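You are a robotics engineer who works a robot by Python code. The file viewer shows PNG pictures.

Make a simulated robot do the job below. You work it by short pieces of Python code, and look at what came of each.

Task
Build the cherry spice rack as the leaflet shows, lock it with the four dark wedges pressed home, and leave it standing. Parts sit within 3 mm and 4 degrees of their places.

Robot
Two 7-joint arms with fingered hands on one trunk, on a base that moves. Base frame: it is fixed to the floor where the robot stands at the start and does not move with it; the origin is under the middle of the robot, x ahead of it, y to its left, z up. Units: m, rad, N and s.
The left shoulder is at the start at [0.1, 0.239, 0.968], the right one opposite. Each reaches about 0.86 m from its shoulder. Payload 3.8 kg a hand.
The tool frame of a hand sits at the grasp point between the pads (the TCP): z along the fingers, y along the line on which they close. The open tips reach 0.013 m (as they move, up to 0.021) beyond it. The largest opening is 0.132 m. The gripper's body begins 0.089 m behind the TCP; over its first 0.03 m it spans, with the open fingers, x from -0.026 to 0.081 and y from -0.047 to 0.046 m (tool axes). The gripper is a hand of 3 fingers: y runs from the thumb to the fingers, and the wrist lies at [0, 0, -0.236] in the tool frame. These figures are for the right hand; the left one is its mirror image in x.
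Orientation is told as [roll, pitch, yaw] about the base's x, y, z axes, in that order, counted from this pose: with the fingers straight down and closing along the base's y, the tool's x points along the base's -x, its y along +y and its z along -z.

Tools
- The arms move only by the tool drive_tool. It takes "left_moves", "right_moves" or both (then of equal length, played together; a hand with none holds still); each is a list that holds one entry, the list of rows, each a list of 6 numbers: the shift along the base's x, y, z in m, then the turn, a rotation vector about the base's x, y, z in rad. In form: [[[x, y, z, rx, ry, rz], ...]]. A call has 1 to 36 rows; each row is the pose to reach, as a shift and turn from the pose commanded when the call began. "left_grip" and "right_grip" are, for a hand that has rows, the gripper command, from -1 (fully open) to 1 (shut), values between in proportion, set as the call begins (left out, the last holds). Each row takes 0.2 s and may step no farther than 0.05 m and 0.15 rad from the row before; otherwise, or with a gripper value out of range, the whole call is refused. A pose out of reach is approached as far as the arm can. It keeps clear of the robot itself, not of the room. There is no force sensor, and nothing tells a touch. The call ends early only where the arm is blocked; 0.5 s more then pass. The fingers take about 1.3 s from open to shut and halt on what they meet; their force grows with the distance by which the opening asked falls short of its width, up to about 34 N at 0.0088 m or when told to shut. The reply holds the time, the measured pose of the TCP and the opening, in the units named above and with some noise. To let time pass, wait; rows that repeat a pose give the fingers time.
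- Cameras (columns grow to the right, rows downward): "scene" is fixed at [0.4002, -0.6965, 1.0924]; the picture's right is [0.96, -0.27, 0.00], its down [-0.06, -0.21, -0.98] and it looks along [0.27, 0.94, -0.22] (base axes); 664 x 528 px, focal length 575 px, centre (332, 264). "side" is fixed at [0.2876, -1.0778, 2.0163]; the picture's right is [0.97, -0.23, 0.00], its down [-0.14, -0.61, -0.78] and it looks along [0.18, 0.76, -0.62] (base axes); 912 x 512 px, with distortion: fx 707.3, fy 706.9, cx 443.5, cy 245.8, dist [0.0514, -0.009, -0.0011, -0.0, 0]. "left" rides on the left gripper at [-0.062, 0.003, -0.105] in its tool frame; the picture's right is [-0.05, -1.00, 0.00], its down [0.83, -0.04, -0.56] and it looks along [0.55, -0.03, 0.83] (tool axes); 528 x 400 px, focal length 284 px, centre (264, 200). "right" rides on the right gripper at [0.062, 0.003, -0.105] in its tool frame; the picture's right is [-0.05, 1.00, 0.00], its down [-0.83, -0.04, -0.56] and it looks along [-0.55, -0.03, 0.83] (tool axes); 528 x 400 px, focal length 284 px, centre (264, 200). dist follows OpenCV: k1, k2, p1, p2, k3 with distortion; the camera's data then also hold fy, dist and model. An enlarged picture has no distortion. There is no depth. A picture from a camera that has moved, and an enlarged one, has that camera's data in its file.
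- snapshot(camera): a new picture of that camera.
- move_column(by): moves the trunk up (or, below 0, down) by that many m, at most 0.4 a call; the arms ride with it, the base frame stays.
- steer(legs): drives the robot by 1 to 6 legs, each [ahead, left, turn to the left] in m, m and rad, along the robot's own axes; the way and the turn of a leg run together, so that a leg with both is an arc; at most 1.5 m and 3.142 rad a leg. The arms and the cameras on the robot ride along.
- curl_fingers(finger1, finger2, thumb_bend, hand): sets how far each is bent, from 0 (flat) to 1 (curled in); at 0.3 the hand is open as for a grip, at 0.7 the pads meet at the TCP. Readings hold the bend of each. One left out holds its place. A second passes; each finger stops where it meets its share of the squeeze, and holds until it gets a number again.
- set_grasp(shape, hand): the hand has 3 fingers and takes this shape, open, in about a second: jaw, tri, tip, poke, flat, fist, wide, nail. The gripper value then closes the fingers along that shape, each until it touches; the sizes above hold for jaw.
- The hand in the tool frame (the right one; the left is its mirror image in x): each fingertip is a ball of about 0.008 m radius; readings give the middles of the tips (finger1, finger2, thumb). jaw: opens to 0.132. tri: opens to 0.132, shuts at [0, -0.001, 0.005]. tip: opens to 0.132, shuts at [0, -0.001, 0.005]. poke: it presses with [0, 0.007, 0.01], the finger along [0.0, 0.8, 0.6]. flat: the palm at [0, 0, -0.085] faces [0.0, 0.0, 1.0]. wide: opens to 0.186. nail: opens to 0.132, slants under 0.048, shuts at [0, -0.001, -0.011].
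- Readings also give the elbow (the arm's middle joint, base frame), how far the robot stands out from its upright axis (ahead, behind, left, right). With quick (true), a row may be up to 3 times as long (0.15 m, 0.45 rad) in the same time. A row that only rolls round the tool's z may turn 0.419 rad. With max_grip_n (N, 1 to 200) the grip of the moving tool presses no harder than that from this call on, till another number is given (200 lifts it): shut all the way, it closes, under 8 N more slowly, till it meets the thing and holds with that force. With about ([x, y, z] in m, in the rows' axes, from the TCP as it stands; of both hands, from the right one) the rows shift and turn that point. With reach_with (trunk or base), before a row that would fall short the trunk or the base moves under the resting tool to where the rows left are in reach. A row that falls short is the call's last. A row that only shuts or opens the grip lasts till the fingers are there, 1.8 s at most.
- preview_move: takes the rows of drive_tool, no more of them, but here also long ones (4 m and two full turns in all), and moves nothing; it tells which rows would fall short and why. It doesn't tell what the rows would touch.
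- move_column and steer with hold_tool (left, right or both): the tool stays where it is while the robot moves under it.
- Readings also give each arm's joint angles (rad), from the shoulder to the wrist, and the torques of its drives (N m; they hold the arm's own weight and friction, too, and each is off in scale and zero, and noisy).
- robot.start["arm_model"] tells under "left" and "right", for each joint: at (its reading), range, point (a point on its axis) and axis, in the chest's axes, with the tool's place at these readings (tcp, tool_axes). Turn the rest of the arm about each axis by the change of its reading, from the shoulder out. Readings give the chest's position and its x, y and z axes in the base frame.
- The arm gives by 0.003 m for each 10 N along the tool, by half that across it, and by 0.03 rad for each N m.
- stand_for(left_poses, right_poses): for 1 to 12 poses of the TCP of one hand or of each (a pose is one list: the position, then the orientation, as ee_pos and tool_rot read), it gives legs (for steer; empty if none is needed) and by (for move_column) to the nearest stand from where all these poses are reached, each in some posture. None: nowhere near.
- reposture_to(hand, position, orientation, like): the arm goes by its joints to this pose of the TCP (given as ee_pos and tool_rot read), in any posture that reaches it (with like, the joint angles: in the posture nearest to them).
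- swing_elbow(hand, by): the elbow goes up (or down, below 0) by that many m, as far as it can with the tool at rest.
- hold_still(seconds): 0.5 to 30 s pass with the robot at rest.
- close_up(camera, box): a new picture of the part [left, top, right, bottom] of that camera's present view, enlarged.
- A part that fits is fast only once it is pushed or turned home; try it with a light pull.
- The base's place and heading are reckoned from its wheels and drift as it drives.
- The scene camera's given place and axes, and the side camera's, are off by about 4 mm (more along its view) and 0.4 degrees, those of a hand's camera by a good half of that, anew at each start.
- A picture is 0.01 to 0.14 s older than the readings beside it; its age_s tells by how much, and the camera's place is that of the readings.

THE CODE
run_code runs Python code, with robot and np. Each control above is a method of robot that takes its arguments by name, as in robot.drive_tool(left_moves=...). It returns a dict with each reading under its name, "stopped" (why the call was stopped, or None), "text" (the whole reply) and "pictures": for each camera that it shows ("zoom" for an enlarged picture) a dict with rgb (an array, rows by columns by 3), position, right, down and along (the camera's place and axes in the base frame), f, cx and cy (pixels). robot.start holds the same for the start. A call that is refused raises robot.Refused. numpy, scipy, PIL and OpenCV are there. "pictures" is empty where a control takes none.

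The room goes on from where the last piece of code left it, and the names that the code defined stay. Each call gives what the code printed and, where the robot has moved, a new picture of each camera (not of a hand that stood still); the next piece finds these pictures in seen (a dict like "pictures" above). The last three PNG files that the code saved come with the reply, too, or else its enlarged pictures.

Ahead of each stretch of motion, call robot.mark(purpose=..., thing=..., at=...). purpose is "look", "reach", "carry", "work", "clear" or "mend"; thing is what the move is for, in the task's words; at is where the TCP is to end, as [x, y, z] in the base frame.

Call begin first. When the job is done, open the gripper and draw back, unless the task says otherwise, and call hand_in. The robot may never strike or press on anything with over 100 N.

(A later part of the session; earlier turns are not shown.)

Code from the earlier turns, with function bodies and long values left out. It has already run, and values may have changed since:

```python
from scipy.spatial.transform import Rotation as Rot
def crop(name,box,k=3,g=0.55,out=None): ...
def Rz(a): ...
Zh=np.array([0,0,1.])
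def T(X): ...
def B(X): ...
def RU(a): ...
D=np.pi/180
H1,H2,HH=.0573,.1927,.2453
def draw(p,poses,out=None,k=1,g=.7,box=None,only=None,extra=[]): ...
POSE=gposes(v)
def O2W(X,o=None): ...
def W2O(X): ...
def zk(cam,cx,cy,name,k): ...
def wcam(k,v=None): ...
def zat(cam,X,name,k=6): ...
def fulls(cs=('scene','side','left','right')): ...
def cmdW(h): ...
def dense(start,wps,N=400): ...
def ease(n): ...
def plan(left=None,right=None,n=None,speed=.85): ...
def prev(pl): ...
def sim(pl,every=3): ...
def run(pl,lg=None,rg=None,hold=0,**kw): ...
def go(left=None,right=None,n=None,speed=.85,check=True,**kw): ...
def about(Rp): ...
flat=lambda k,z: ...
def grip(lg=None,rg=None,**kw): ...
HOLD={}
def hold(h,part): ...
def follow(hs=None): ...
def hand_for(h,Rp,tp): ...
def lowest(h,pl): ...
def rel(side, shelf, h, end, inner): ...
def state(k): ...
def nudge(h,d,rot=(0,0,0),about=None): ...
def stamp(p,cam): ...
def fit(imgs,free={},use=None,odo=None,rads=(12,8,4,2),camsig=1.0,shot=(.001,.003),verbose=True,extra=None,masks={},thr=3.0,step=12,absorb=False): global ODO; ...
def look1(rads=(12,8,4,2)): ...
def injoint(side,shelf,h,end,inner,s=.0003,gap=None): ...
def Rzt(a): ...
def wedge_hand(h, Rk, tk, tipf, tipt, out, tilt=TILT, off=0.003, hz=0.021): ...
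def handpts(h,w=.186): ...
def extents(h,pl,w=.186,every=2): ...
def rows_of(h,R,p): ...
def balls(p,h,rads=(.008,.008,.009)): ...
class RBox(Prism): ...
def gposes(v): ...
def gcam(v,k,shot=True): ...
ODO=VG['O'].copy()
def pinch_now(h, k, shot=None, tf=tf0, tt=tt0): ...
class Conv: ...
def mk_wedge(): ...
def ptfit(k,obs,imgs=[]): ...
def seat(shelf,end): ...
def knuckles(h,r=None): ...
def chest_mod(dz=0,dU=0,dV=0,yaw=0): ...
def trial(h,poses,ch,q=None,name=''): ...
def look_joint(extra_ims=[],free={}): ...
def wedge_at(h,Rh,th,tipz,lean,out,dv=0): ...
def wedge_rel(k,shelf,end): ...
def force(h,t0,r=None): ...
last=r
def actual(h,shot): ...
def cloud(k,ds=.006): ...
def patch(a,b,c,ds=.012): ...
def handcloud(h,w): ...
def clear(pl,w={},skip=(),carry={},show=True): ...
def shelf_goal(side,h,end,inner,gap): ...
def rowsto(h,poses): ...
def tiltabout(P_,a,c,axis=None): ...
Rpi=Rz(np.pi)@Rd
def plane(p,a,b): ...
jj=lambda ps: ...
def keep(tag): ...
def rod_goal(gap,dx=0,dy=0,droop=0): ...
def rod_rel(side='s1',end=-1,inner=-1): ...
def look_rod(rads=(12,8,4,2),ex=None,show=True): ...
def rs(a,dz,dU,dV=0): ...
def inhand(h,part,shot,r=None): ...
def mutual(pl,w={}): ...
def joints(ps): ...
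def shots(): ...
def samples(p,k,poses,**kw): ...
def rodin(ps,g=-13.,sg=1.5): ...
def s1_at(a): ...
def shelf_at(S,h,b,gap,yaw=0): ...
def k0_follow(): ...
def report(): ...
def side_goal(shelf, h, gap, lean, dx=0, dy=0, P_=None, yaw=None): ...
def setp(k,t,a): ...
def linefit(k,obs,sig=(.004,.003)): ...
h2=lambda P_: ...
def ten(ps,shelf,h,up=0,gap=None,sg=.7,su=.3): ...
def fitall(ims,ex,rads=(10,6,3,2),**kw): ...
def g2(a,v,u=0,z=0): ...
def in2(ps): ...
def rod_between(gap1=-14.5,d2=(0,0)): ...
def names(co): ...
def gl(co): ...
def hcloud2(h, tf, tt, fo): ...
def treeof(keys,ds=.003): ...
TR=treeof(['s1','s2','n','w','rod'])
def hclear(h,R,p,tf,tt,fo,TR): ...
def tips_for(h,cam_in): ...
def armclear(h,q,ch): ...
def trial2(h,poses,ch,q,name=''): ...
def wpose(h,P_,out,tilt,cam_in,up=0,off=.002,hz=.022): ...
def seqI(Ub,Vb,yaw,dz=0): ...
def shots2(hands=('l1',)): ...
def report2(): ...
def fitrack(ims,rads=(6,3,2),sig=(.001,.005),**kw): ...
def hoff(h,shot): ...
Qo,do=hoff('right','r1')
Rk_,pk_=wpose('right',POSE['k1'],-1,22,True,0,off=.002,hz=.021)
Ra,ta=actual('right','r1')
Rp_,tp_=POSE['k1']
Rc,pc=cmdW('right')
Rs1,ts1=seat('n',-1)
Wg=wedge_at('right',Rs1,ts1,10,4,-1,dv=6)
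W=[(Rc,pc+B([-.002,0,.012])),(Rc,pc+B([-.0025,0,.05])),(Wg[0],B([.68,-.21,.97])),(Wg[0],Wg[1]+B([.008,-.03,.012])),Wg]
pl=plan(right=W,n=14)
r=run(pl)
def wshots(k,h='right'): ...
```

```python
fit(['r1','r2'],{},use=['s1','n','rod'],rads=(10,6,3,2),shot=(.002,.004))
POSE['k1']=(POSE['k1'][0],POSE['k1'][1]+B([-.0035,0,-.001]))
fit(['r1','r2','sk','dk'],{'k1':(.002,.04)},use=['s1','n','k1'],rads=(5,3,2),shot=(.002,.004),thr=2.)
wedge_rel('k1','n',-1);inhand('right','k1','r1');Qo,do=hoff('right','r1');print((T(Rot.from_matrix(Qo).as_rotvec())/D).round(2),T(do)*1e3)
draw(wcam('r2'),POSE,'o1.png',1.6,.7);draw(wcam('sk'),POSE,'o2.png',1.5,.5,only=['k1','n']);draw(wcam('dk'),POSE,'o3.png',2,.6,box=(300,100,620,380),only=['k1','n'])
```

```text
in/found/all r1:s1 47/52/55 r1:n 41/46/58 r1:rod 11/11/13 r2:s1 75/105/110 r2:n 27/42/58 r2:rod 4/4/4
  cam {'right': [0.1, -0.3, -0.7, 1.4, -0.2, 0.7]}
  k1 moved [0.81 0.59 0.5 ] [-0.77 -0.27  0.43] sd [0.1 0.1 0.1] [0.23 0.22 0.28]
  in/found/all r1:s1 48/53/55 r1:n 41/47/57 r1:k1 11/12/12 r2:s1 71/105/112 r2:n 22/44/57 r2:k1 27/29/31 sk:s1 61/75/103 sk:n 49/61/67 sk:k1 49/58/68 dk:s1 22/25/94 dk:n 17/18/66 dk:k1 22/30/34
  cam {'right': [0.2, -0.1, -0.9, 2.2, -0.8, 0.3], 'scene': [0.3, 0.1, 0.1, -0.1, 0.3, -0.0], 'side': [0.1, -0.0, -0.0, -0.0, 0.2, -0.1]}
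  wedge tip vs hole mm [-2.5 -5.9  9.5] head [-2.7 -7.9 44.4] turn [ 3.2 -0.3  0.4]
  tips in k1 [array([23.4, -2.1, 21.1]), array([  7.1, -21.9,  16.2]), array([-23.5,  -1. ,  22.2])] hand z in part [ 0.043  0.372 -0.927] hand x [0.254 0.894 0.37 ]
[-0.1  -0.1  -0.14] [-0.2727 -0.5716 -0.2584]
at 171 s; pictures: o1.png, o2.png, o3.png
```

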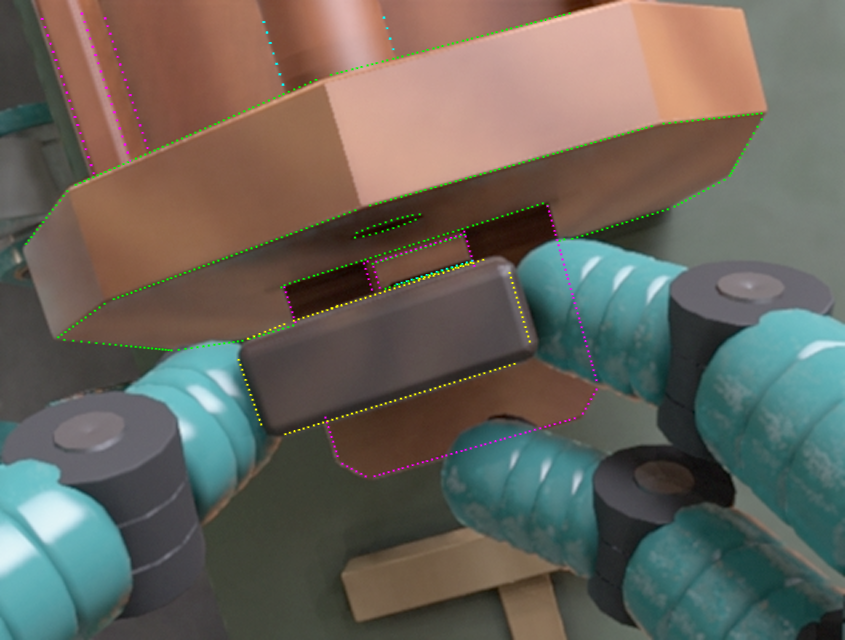

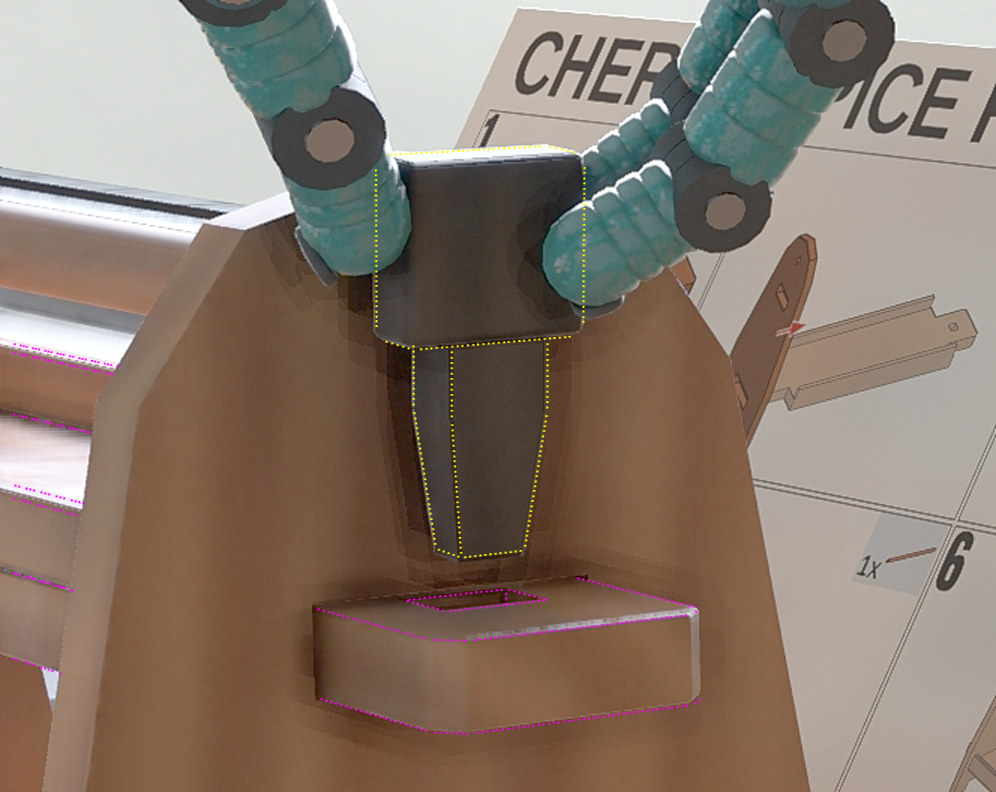

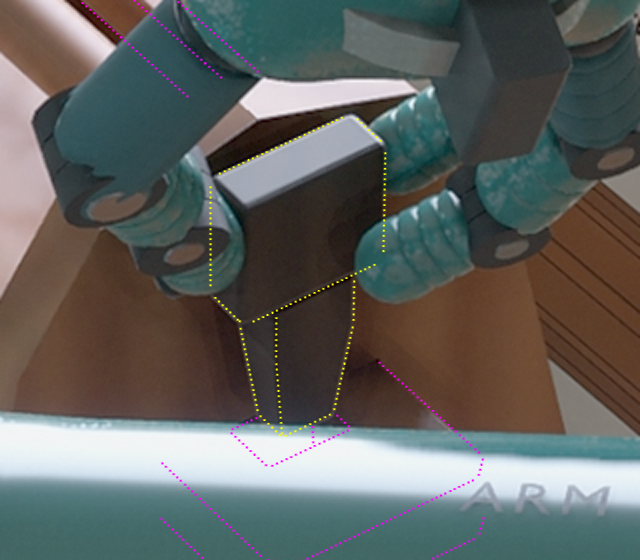

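```python
hold('right','k1');Rs1,ts1=seat('n',-1)
ps_=[wedge_at('right',Rs1,ts1,z_,l_,-1,dv=d_) for z_,l_,d_ in[(7,3.5,2.5),(3,3.8,-.1),(-3,4,-.3),(-11,4,-.6),(-18,4,-.9),(-21,4,-.9)]]
pl=rowsto('right',ps_);prev(pl);tr0=np.array(last['right_joint torques'])
robot.mark(purpose='carry',thing='dark wedge, into the upper right tenon',at=list(map(float,pl['right'][1][-1])))
r=run(pl);force('right',tr0);print(r['right_fingertips']);follow();fulls()
ims=wshots('k1')
fit(ims,{'k1':(.002,.04),'s1':(.0005,.003),'n':(.0005,.003)},use=['s1','n','k1'],rads=(6,3,2),shot=(.002,.004),thr=2.)
wedge_rel('k1','n',-1);inhand('right','k1','r1');inhand('right','s1','r1')
draw(wcam('r2'),POSE,'o1.png',1.4,.7);draw(wcam('sk'),POSE,'o2.png',1.3,.5,only=['k1','n','s1'])
```

```text
6 rows: every row is in reach
t 173.1 stopped None
  l T [0.495  0.4083 0.9514] w 0.1854 q [-0.12  1.18  0.48  1.75 -1.02  1.72  0.13] elb [0.199 0.549 1.053]
  r T [ 0.5387 -0.0674  0.9879] w 0.0233 q [ 1.4   1.2  -1.    2.38  1.63 -1.17  1.76] elb [ 0.483 -0.465  1.179]
   right lag mm [-0.4 -0.8  0.7] deg [ 0.1   0.14 -0.18]
  force by right hand ~ [-0.9 -0.8  1.9]
[[0.0118, 0.0235, 0.0061], [-0.0126, 0.0136, 0.0027], [0.0003, -0.0216, 0.0052]]
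  k1 moved [ 0.73  1.22 -0.39] [ 0.2   0.51 -0.12] sd [0.3 0.4 0.3] [0.25 0.36 0.31]
  s1 moved [0.11 0.19 0.01] [-0.15  0.02  0.03] sd [0.4 0.4 0.3] [0.09 0.08 0.08]
  n moved [-0.24 -0.07  0.01] [0.04 0.06 0.  ] sd [0.4 0.3 0.4] [0.08 0.12 0.08]
  in/found/all r1:s1 50/58/63 r1:n 36/42/57 r1:k1 4/10/12 r2:s1 60/83/99 r2:n 24/37/54 r2:k1 28/28/31 sk:s1 70/74/95 sk:n 46/55/63 sk:k1 18/24/44 dk:s1 21/27/110 dk:n 20/21/63 dk:k1 16/18/23
  cam {'right': [0.1, -1.1, -1.2, 3.4, 1.1, 1.5], 'scene': [0.2, 0.2, -0.1, -0.1, 0.2, 0.0], 'side': [0.0, -0.0, -0.1, 0.0, 0.1, -0.0]}
  wedge tip vs hole mm [  0.7   2.3 -21.3] head [ 0.9 -0.2 13.6] turn [ 4.2  0.4 -0.1]
  tips in k1 [array([22.8, -1.4, 23.8]), array([  7. , -22. ,  18.3]), array([-23.7,  -0.8,  22.6])] hand z in part [ 0.047  0.372 -0.927] hand x [0.249 0.894 0.371]
  tips in s1 [array([ 23.8, 236.7,  18.4]), array([  7.9, 229.9,  38.5]), array([-22.8, 236. ,  17.7])] hand z in part [ 0.039 -0.896 -0.442] hand x [ 0.254  0.437 -0.863]
at 173 s; pictures: scene, right, side, o1.png, o2.png
```

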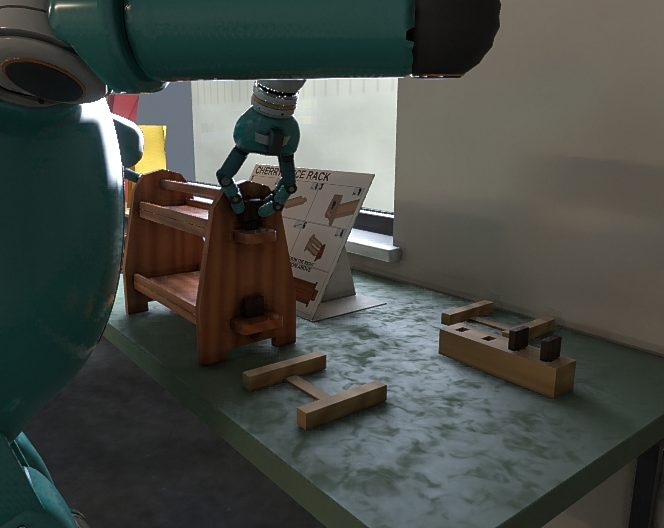

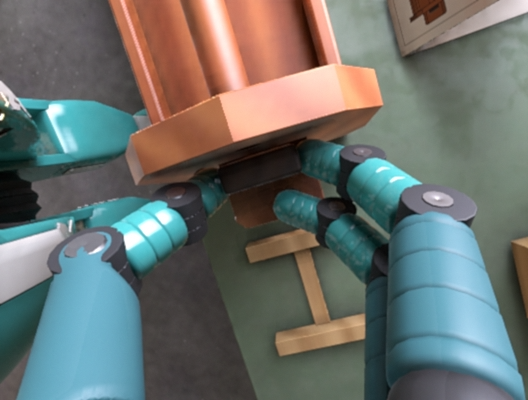

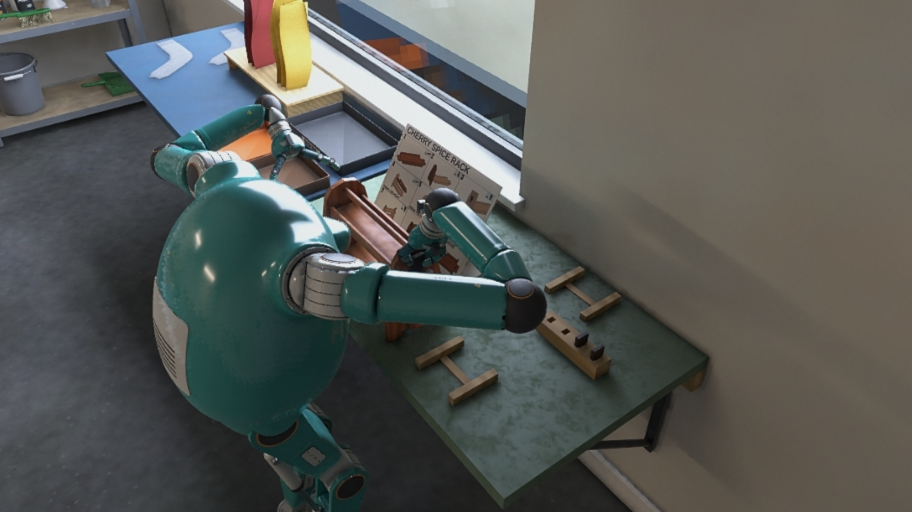

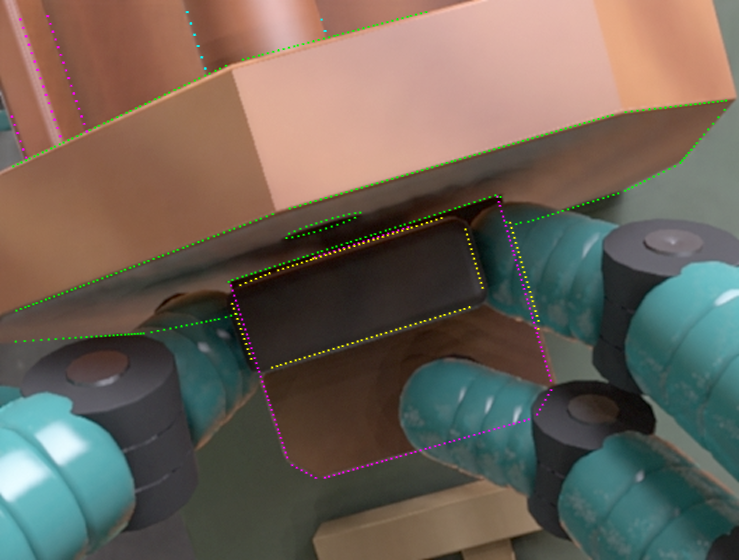

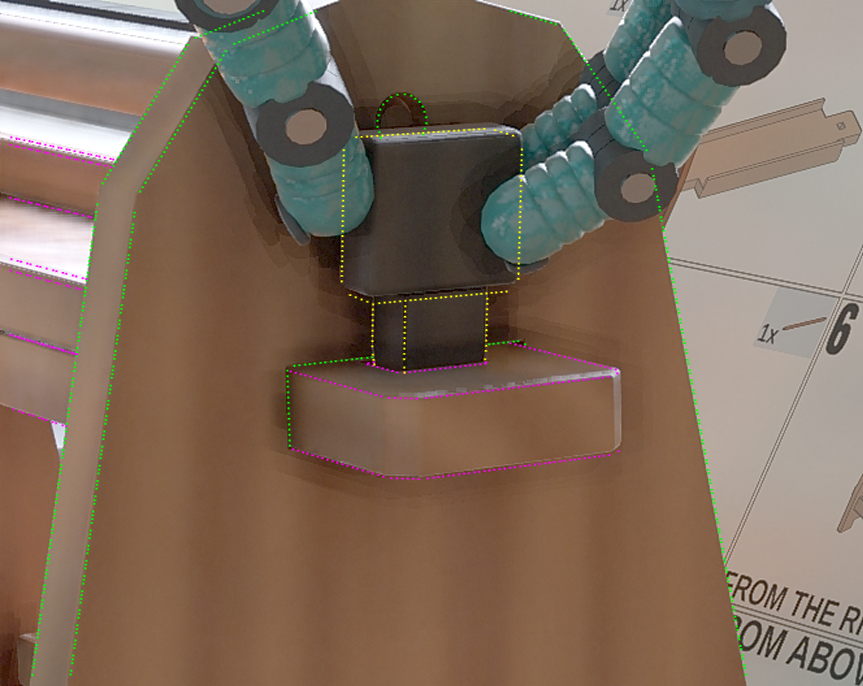

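```python
HOLD.pop('right');Rc,pc=cmdW('right');Qo,do=hoff('right','r1');print(T(do)*1e3)
Rs1,ts1=seat('n',-1);Rpr=RU(28*D)@Rpi;tipp=np.array([.012,.0275,.005])
def press_pose(ts,out,R_,tip,zz,do=0,o_=2.6):return (R_,ts+B([0,out*o_*1e-3,.038+zz*1e-3])-R_@tip-do)
Pp=press_pose(ts1,-1,Rpr,tipp,19,do*.5)
ps_=[nudge('right',[0,-1,0]),nudge('right',[0,-2,0]),nudge('right',[0,-5,9])]
pl2=plan(right=[nudge('right',[0,-5,9]),(Rot.from_matrix([Rc,Rpr]).mean([.75,.25]).as_matrix(),pc+B([-.003,-.008,.021])),Pp],n=5)
pl1=rowsto('right',ps_[:2]);pl={'right':(Rot.concatenate([pl1['right'][0],pl2['right'][0]]),np.vstack([pl1['right'][1],pl2['right'][1]]))}
for i in range(len(pl['right'][1])):
    R_=Rz(ODO[2])@pl['right'][0][i].as_matrix();p_=O2W(pl['right'][1][i])+do
    print([(T(R_@np.array(a)+p_-ts1)*1e3).round(1) for a in([.012,.0275,.005],[0,-.0285,.004])],hclear('right',R_,p_,[.012,.0275,.005],[0,-.0285,.004],[-.012,.0275,.005],TR))
prev(pl)
```

```text
[0.514  0.3773 1.389 ]
[array([27.9, -5.6, 37.8]), array([-29.3,  -2.8,  37.8])] cam:68s1 f:6s1 ftip:4s1 o:22n otip:19n palm:67s1 t:2s1 ttip:1s1
[array([27.9, -6.6, 37.8]), array([-29.3,  -3.8,  37.8])] cam:69s1 f:7s1 ftip:5s1 o:22n otip:19n palm:68s1 t:3s1 ttip:2s1
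[array([27.8, -9.8, 47.5]), array([-29.4,  -7.1,  47.4])] cam:79s1 f:10s1 ftip:8s1 o:31s1 otip:29n palm:77s1 t:6s1 ttip:6s1
[array([ 23.7, -10.8,  59.6]), array([-33.5, -12.1,  58.2])] cam:90s1 f:11s1 ftip:9s1 o:32s1 otip:30s1 palm:88s1 t:11s1 ttip:11s1
[array([16.6, -9.1, 60. ]), array([-40.3, -14.5,  57.3])] cam:91s1 f:9s1 ftip:8s1 o:30s1 otip:29s1 palm:89s1 t:15s1 ttip:13s1
[array([ 6. , -5.1, 59. ]), array([-50.4, -14.4,  54.8])] cam:88s1 f:5s1 ftip:4s1 o:26s1 otip:25s1 palm:86s1 t:17s1 ttip:14s1
[array([ 0.3, -2.4, 57.7]), array([-55.7, -13.5,  52.9])] cam:87s1 f:2s1 ftip:1s1 o:23s1 otip:22s1 palm:84s1 t:18s1 ttip:14s1
7 rows: every row is in reach
at 173 s; pictures: scene, side
```

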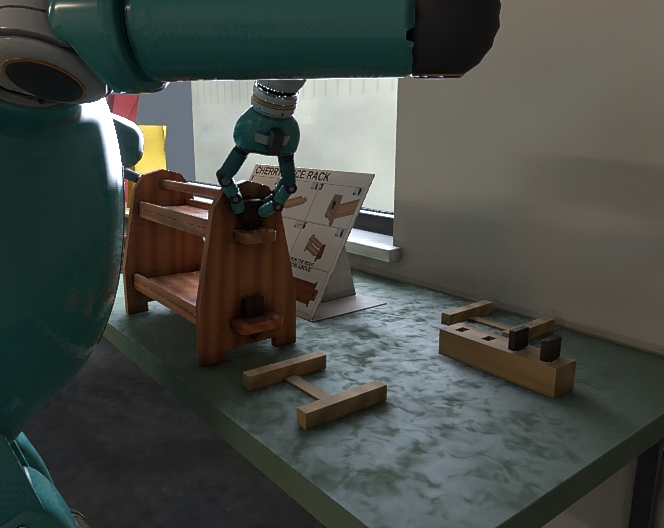

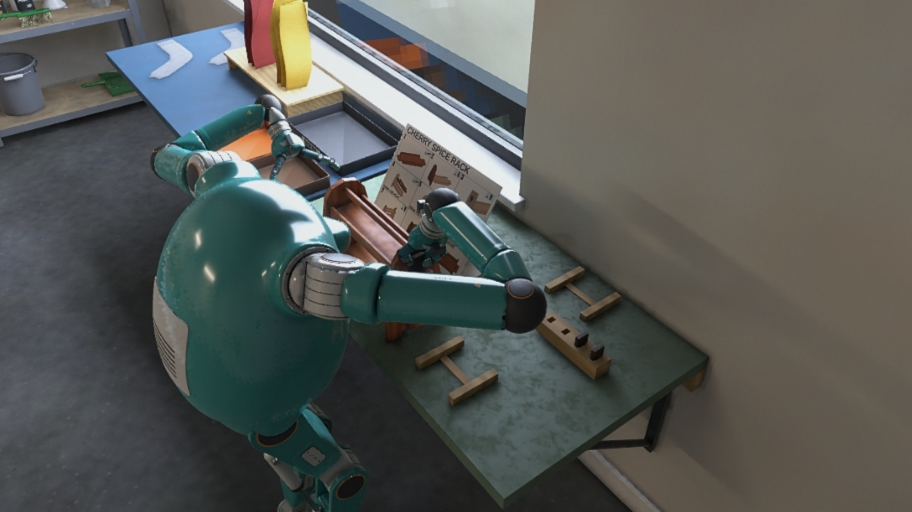

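```python
pl['right'][1][-1]+=Rz(-ODO[2])@B([0,-.0005,0])
robot.mark(purpose='reach',thing='dark wedge, to press it',at=list(map(float,pl['right'][1][-1])))
r=run(pl,rg=.58);print(r['right_fingertips']);fulls()
ims=wshots('k1')
draw(wcam('r2'),POSE,'o1.png',1.4,.7);draw(wcam('sk'),POSE,'o2.png',1.3,.5,only=['k1','n','s1'])
```

```text
t 175.9 stopped None
  l T [0.495  0.4082 0.9514] w 0.1854 q [-0.12  1.18  0.48  1.75 -1.02  1.72  0.13] elb [0.199 0.549 1.053]
  r T [ 0.5135 -0.0728  1.0048] w 0.0387 q [ 1.38  1.25 -0.93  2.44  1.73 -1.17  1.5 ] elb [ 0.47  -0.477  1.186]
   right lag mm [-0.4 -0.5  0.4] deg [-0.21 -0.05 -0.02]
[[0.0123, 0.0275, 0.0051], [-0.012, 0.0275, 0.0047], [-0.0002, -0.029, 0.0039]]
at 176 s; pictures: scene, right, side, o1.png, o2.png
```

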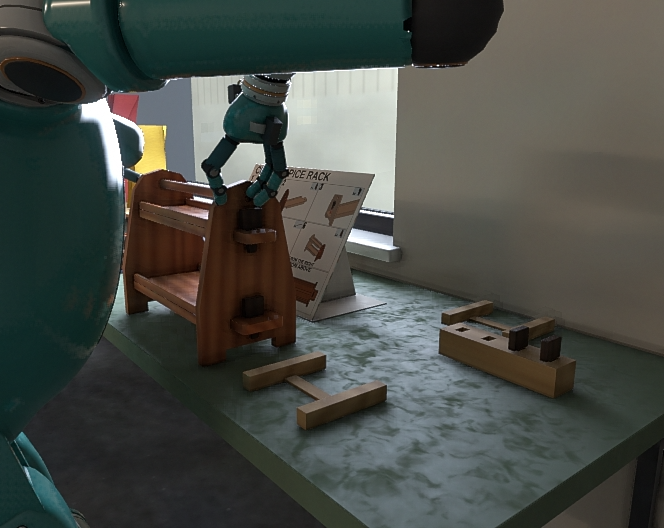

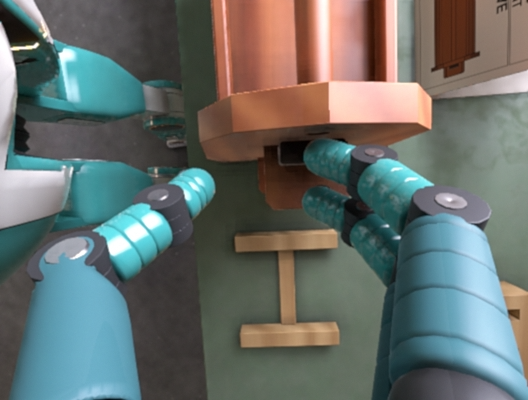

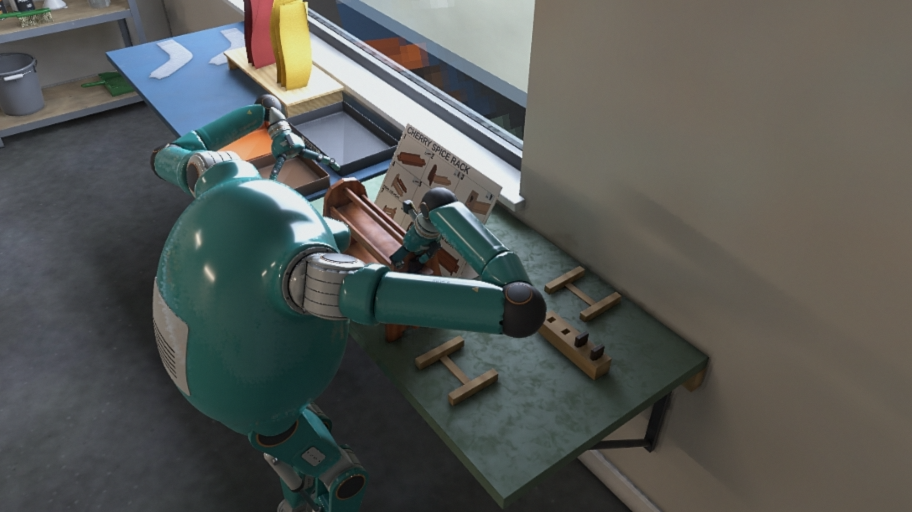

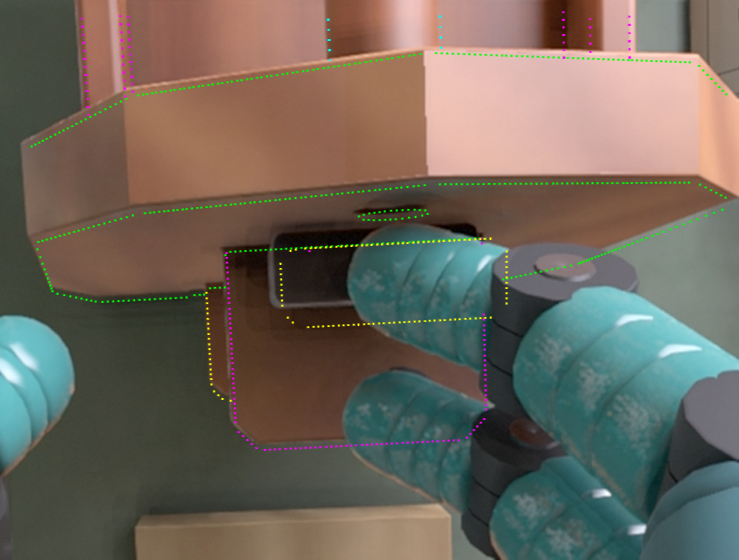

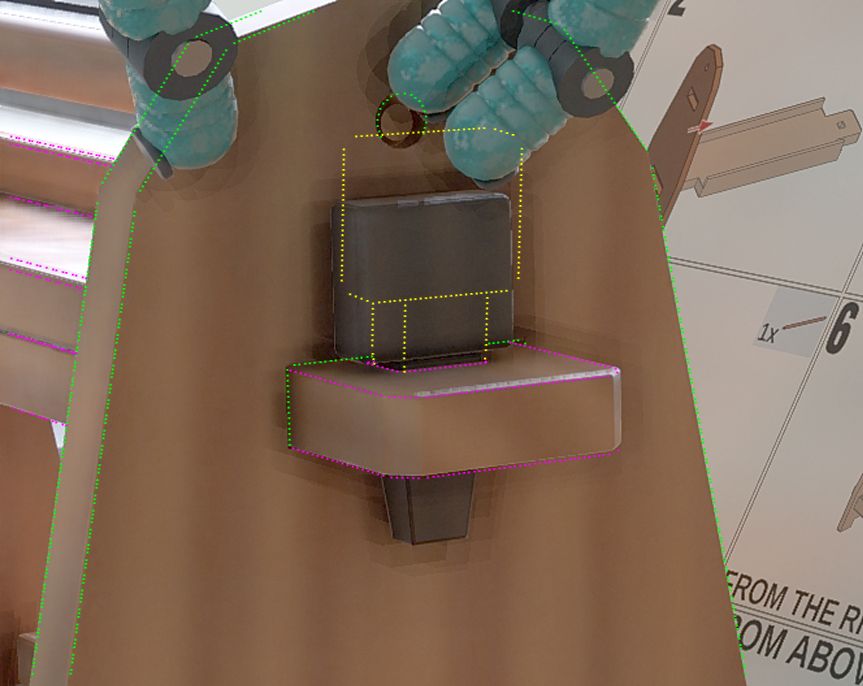

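```python
Rs1,ts1=seat('n',-1);POSE['k1']=(Rs1,ts1+Zh*.002)
fit(['r1','r2'],{},use=['s1','n'],rads=(8,4,2),shot=(.002,.004))
fit(ims,{'k1':(.001,.02),'s1':(.0005,.003),'n':(.0005,.003)},use=['s1','n','k1'],rads=(4,3,2),shot=(.002,.004),thr=2.)
wedge_rel('k1','n',-1);inhand('right','k1','r1');inhand('right','s1','r1');rel('s1','n',H2,-1,-1)
draw(wcam('r2'),POSE,'o1.png',1.4,.7);draw(wcam('sk'),POSE,'o2.png',1.3,.5,only=['k1','n','s1'])
```

```text
in/found/all r1:s1 43/49/52 r1:n 20/36/56 r2:s1 69/91/100 r2:n 21/31/55
  cam {'right': [0.1, -0.8, -0.7, -2.0, 4.0, -0.3]}
  k1 moved [-0.09  0.12 -0.57] [-0.24 -0.3   0.09] sd [0.3 0.4 0.3] [0.33 0.26 0.43]
  s1 moved [-0.24 -0.12  0.01] [ 0.02 -0.02  0.06] sd [0.3 0.4 0.3] [0.1  0.08 0.08]
  n moved [0.1 0.1 0.2] [ 0.03 -0.03 -0.05] sd [0.3 0.3 0.3] [0.09 0.11 0.08]
  in/found/all r1:s1 43/50/52 r1:n 24/34/55 r1:k1 8/10/10 r2:s1 68/91/100 r2:n 20/32/55 r2:k1 17/22/27 sk:s1 54/63/95 sk:n 49/51/61 sk:k1 32/42/50 dk:s1 11/14/108 dk:n 25/28/62 dk:k1 1/5/20
  cam {'right': [0.1, -0.8, -0.2, -2.2, 2.8, -0.8], 'scene': [0.1, 0.1, 0.0, -0.1, 0.1, -0.0], 'side': [0.0, -0.0, 0.0, 0.1, 0.1, 0.0]}
  wedge tip vs hole mm [  0.1  -0.1 -33.7] head [-0.1  0.   1.3] turn [-0.3 -0.3  0.1]
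  tips in k1 [array([-0.1, -3.1, 55.3]), array([ -0.1, -24.8,  44.4]), array([-56.6, -14.7,  50.5])] hand z in part [ 0.     0.466 -0.885] hand x [-0.     0.885  0.466]
  tips in s1 [array([ -0.3, 256.5,  17.7]), array([ -0.2, 245.5,  39.4]), array([-56.8, 251.5,  29.5])] hand z in part [ 0.002 -0.885 -0.466] hand x [-0.004  0.466 -0.885]
  tenon end vs slot: across 0.00  up -0.54  gap -55.08 mm; turn about U,V,Z [ 0.28  0.07 -0.  ]
at 176 s; pictures: o1.png, o2.png
```

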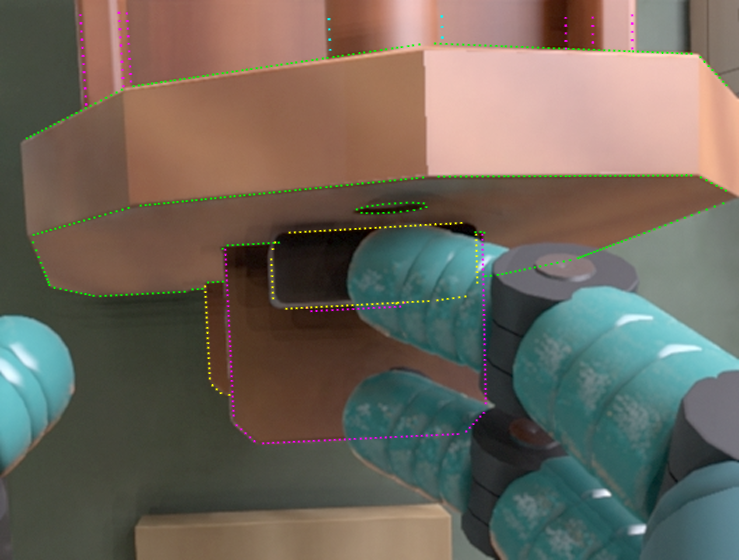

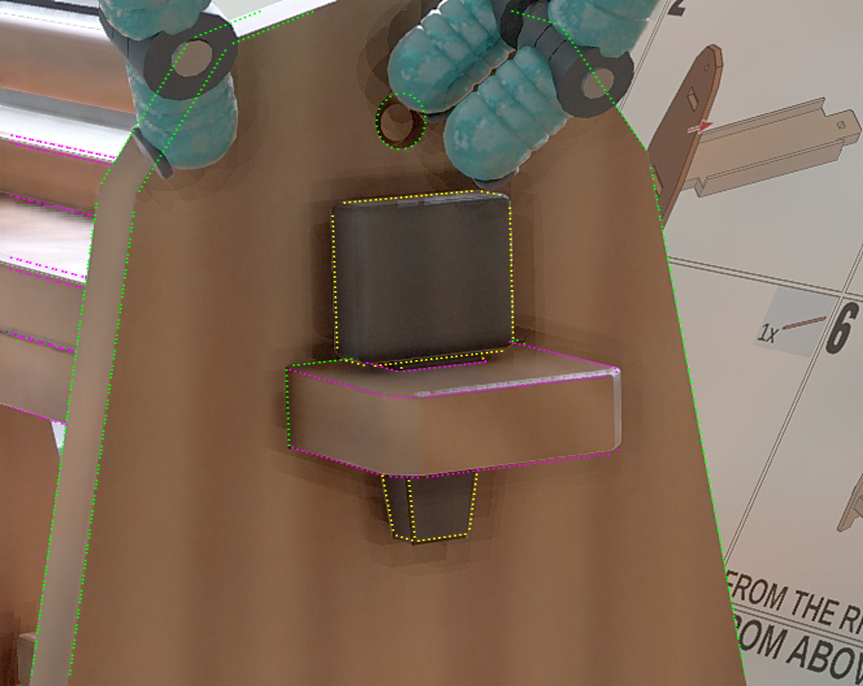

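```python
pl=rowsto('right',[nudge('right',[0,v_,z_]) for v_,z_ in[(.3,-8),(.5,-15),(.6,-19),(1.1,-22.5),(1.6,-25.6)]]);prev(pl)
tr0=np.array(last['right_joint torques'])
robot.mark(purpose='work',thing='dark wedge, pressed home',at=list(map(float,pl['right'][1][-1])))
r=run(pl);force('right',tr0);print(r['right_fingertips']);fulls()
ims=wshots('k1');POSE['k1']=(Rs1,ts1)
fit(['r1','r2'],{},use=['s1','n'],rads=(10,5,2),shot=(.002,.006))
fit(ims,{'k1':(.001,.02),'s1':(.0005,.003),'n':(.0005,.003)},use=['s1','n','k1'],rads=(4,3,2),shot=(.002,.006),thr=2.)
wedge_rel('k1','n',-1);inhand('right','k1','r1');rel('s1','n',H2,-1,-1)
crop('sk',(0,0,664,528),1.3,.5,'o1.png');draw(wcam('sk'),POSE,'o2.png',1.3,.5,only=['k1','n','s1'])
```

```text
5 rows: every row is in reach
t 177.4 stopped None
  l T [0.4943 0.41   0.9516] w 0.1854 q [-0.12  1.18  0.47  1.75 -1.03  1.72  0.13] elb [0.199 0.549 1.053]
  r T [ 0.5166 -0.0717  0.9869] w 0.0395 q [ 1.33  1.24 -0.96  2.45  1.64 -1.13  1.5 ] elb [ 0.465 -0.481  1.176]
   right lag mm [ 2.7 -1.   8.1] deg [ 0.55 -1.25 -0.22]
  force by right hand ~ [ -3.9  -0.1 -18.4]
[[0.0119, 0.0252, 0.0031], [-0.012, 0.0275, 0.0047], [-0.0002, -0.029, 0.0039]]
  in/found/all r1:s1 47/58/61 r1:n 17/27/48 r2:s1 69/80/93 r2:n 20/23/45
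  cam {'right': [0.5, -1.3, -0.7, -0.3, 1.3, -2.0]}
  k1 moved [-0.26  0.11 -0.37] [-0.26 -0.83  0.  ] sd [0.3 0.4 0.3] [0.33 0.31 0.42]
  s1 moved [-0.01  0.06  0.02] [ 0.01  0.   -0.02] sd [0.3 0.4 0.3] [0.1  0.08 0.09]
  n moved [-0.08 -0.04 -0.02] [-0.05 -0.06  0.  ] sd [0.3 0.3 0.3] [0.08 0.11 0.08]
  in/found/all r1:s1 45/57/59 r1:n 17/29/48 r1:k1 10/11/13 r2:s1 65/83/92 r2:n 19/24/45 r2:k1 18/19/29 sk:s1 45/53/77 sk:n 49/55/61 sk:k1 24/30/44 dk:s1 17/23/112 dk:n 32/33/61 dk:k1 5/10/20
  cam {'right': [0.1, -1.2, -0.8, -0.1, 3.1, -2.1], 'scene': [0.1, -0.0, 0.0, 0.0, 0.1, 0.1], 'side': [0.0, -0.0, -0.0, 0.0, 0.1, 0.0]}
  wedge tip vs hole mm [  0.3  -0.1 -35.6] head [-0.1  0.  -0.6] turn [-0.2 -0.7  0. ]
  tips in k1 [array([ 0.9, -3.4, 42.2]), array([  3.4, -23.6,  29.3]), array([-53.2, -13.6,  34.9])] hand z in part [ 0.012  0.48  -0.877] hand x [-0.006  0.878  0.48 ]
  tenon end vs slot: across -0.04  up -0.37  gap -55.14 mm; turn about U,V,Z [0.22 0.01 0.03]
at 177 s; pictures: scene, right, side, o1.png, o2.png
```

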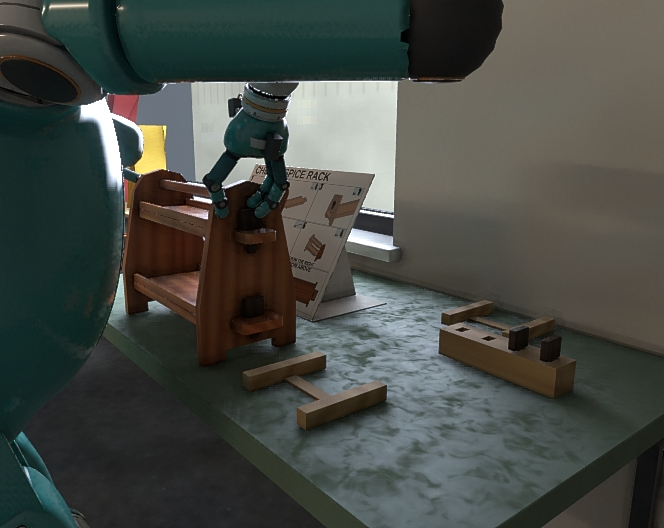

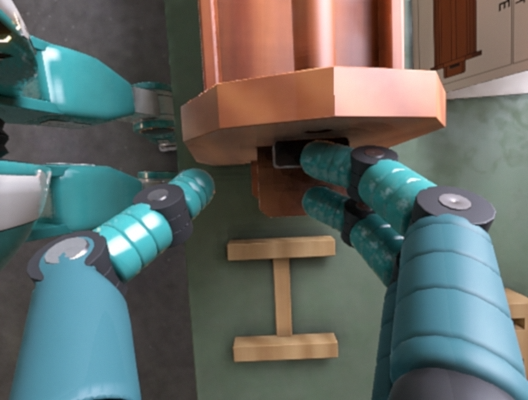

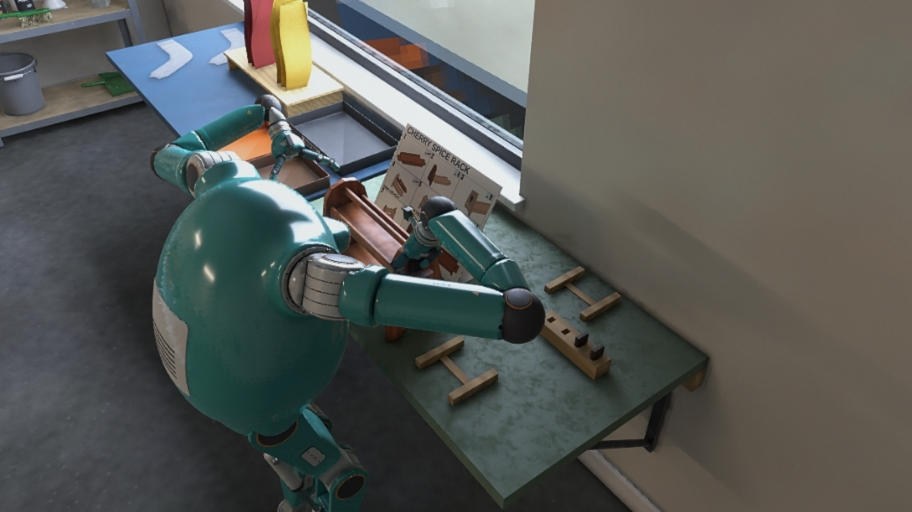

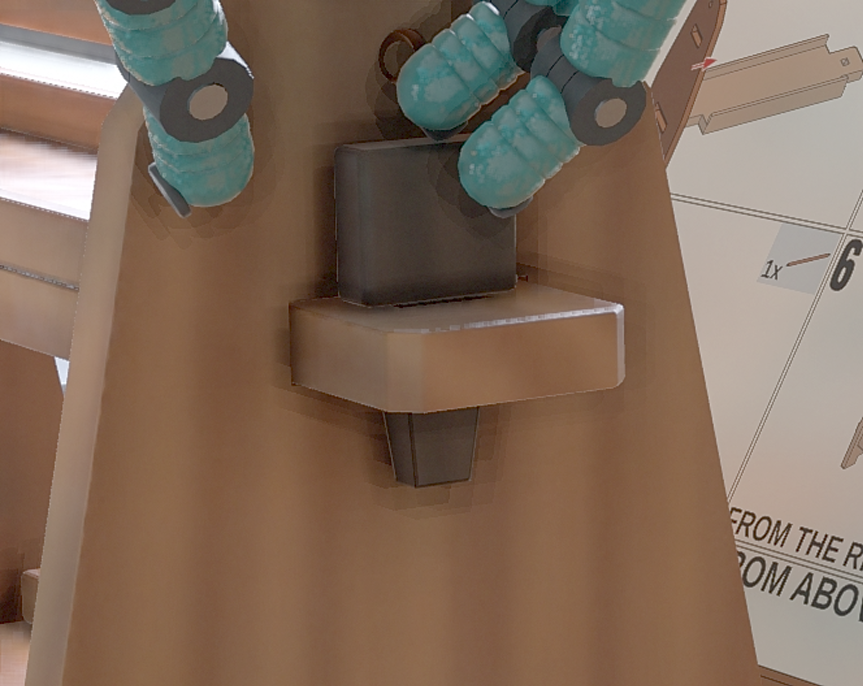

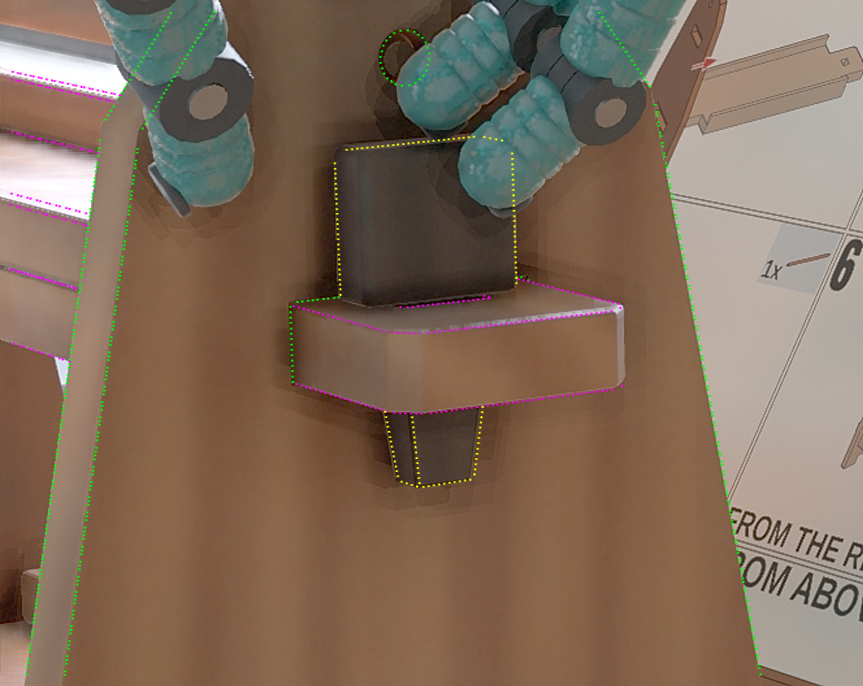

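```python
POSE['k1']=seat('n',-1)
Rc,pc=cmdW('right');RkB,pkB=wpose('right',POSE['k2'],1,20,False,.05,off=.0018,hz=.021)
W=[nudge('right',[0,-2,12]),nudge('right',[2,-22,26]),(RU(14*D)@Rpi,B([.66,-.23,.97])),(RkB,pkB+B([-.015,.012,.03])),(RkB,pkB)]
pl=plan(right=W,n=12);ok=prev(pl);clear(pl,{'right':.05})
if ok:
    robot.mark(purpose='reach',thing='dark wedge',at=list(map(float,pl['right'][1][-1])))
    r=run(pl,rg=.46);fulls()
    ims=[zk('right',264,200,'r1',1),zat('right',POSE['k2'][1]+Zh*.02,'r2',2.2),zat('scene',POSE['k2'][1]+Zh*.02,'sk',6)]
    fit(['r1','r2'],{},use=['k2','k3','blk'],rads=(8,4,2),shot=(.002,.004))
    pinch_now('right','k2','r1',*tips_for('right',False)[:2])
    draw(wcam('r2'),POSE,'o1.png',1.6,.7)
    zat('scene',POSE['s1'][1]+Zh*.14,'sa',3.2);draw(wcam('sa'),POSE,'o2.png',1.4,.5)
```

```text
14 rows: every row is in reach
   r hand 0s1 24k1 48 65 84 111 144 158 132 108 87 65 41 30k2
   r arm 186 209 223 234 247 260 272 276 277 269 249 232 220 214
   end q [ 1.51  0.92 -1.43  1.16  1.34 -1.49  0.35] elb [ 0.54 -0.39  1.16] err 0.0000
t 180.6 stopped None
  l T [0.4945 0.4087 0.9507] w 0.1854 q [-0.11  1.18  0.47  1.75 -1.03  1.72  0.13] elb [0.198 0.548 1.055]
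  r T [ 0.8043 -0.343   0.8645] w 0.05 q [ 1.44  0.9  -1.31  1.14  1.25 -1.54  0.32] elb [ 0.536 -0.391  1.147]
   right lag mm [ 1.3 -1.1 -0.5] deg [ 0.02  0.29 -0.14]
  in/found/all r1:k2 10/14/14 r1:k3 9/12/12 r1:blk 14/18/25 r2:k2 27/29/32 r2:k3 9/22/26 r2:blk 15/15/26
  cam {'right': [0.2, 0.5, 1.7, -2.7, -3.1, 1.4]}
  pinch in wedge frame mm [array([26.7, -0.4, 70.7]), array([-23.8,  -0.2,  70.9])]  hand vs cmd [ 1.5 -2.6 -0.2]
at 181 s; pictures: scene, right, side, o1.png, o2.png
```

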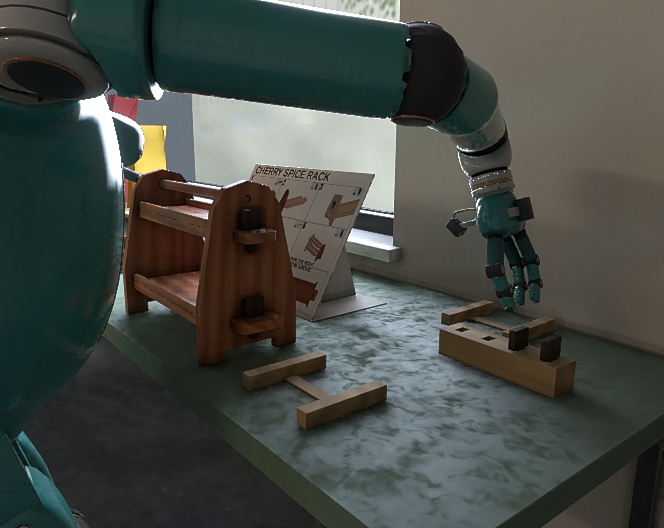

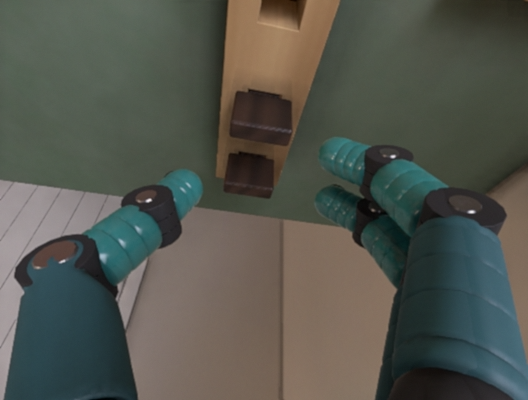

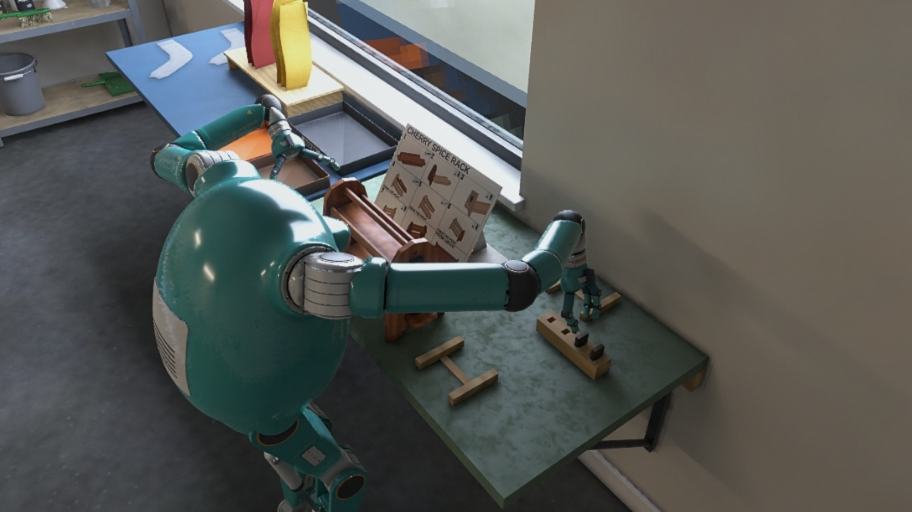

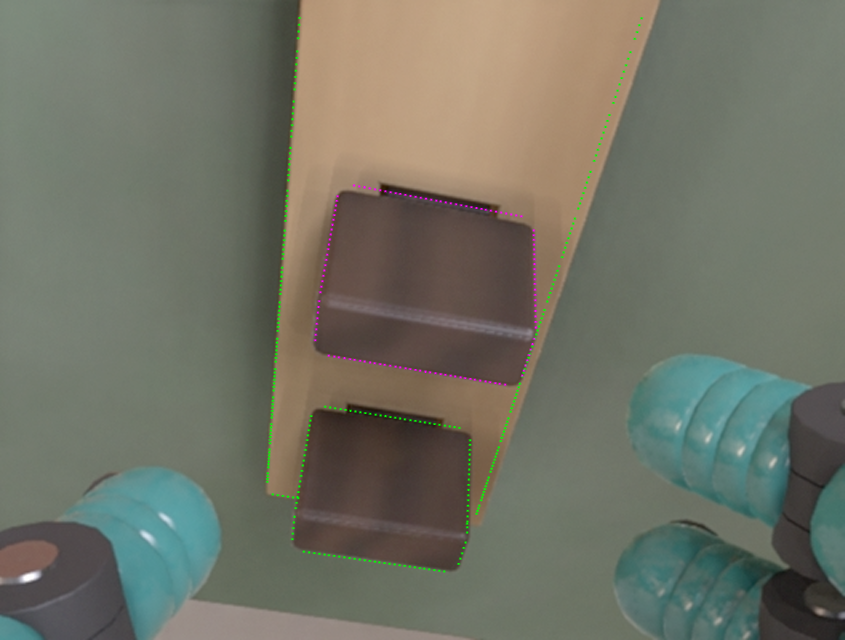

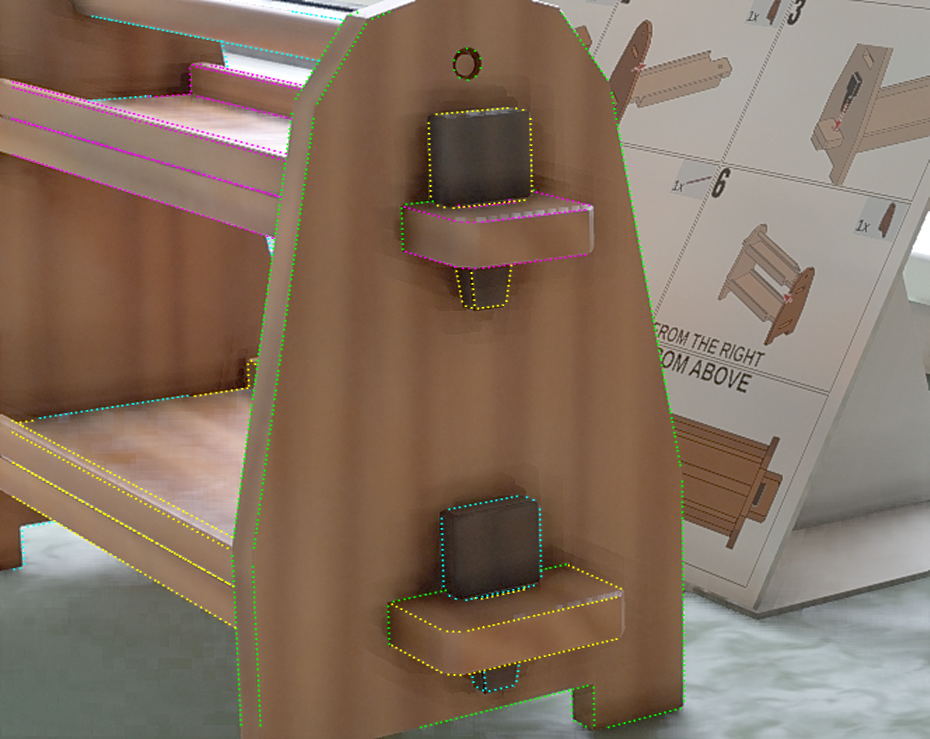

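```python
Qo,do=hoff('right','r1');print((T(Rot.from_matrix(Qo).as_rotvec())/D).round(2),T(do)*1e3)
Rk_,pk_=wpose('right',POSE['k2'],1,20,False,0,off=.0016,hz=.021);do=do*.85
pl=plan(right=[(Rk_,pk_-do+Zh*.025),(Rk_,pk_-do)],n=4);prev(pl)
robot.mark(purpose='reach',thing='dark wedge',at=list(map(float,pl['right'][1][-1])))
r=run(pl);fulls()
ims=[zk('right',264,200,'r1',1),zat('right',POSE['k2'][1]+Zh*.02,'r2',2),zat('scene',POSE['k2'][1]+Zh*.02,'sk',6)]
fit(['r1','r2'],{},use=['k2','k3'],rads=(6,3,2))
pinch_now('right','k2','r1',*tips_for('right',False)[:2]);inhand('right','k2','r1')
draw(wcam('r2'),POSE,'o1.png',1.6,.7);draw(wcam('sk'),POSE,'o2.png',1.3,.7)
```

```text
[-0.31  0.23 -0.24] [ 1.4872 -2.6016 -0.2135]
4 rows: every row is in reach
t 181.9 stopped None
  l T [0.4943 0.4086 0.9507] w 0.1854 q [-0.12  1.18  0.48  1.75 -1.03  1.72  0.13] elb [0.203 0.546 1.054]
  r T [ 0.8013 -0.34    0.8152] w 0.05 q [ 1.4   0.86 -1.35  1.1   1.24 -1.46  0.35] elb [ 0.537 -0.386  1.12 ]
   right lag mm [-0.5 -0.1  0. ] deg [ 0.07  0.14 -0.14]
  in/found/all r1:k2 9/16/17 r1:k3 12/12/12 r2:k2 21/24/35 r2:k3 16/22/22
  cam {'right': [1.0, -0.2, 1.2, -1.6, -2.6, 2.3]}
  pinch in wedge frame mm [array([24. ,  1.1, 21. ]), array([-26.5,   1.4,  21. ])]  hand vs cmd [ 0.1 -2.6 -0.2]
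  tips in k2 [array([28.6, 25.1, 11. ]), array([32.9,  3.4, 20.7]), array([-35.1,  -0.8,  21.2])] hand z in part [ 0.017 -0.344 -0.939] hand x [-0.233  0.912 -0.338]
at 182 s; pictures: scene, right, side, o1.png, o2.png
```

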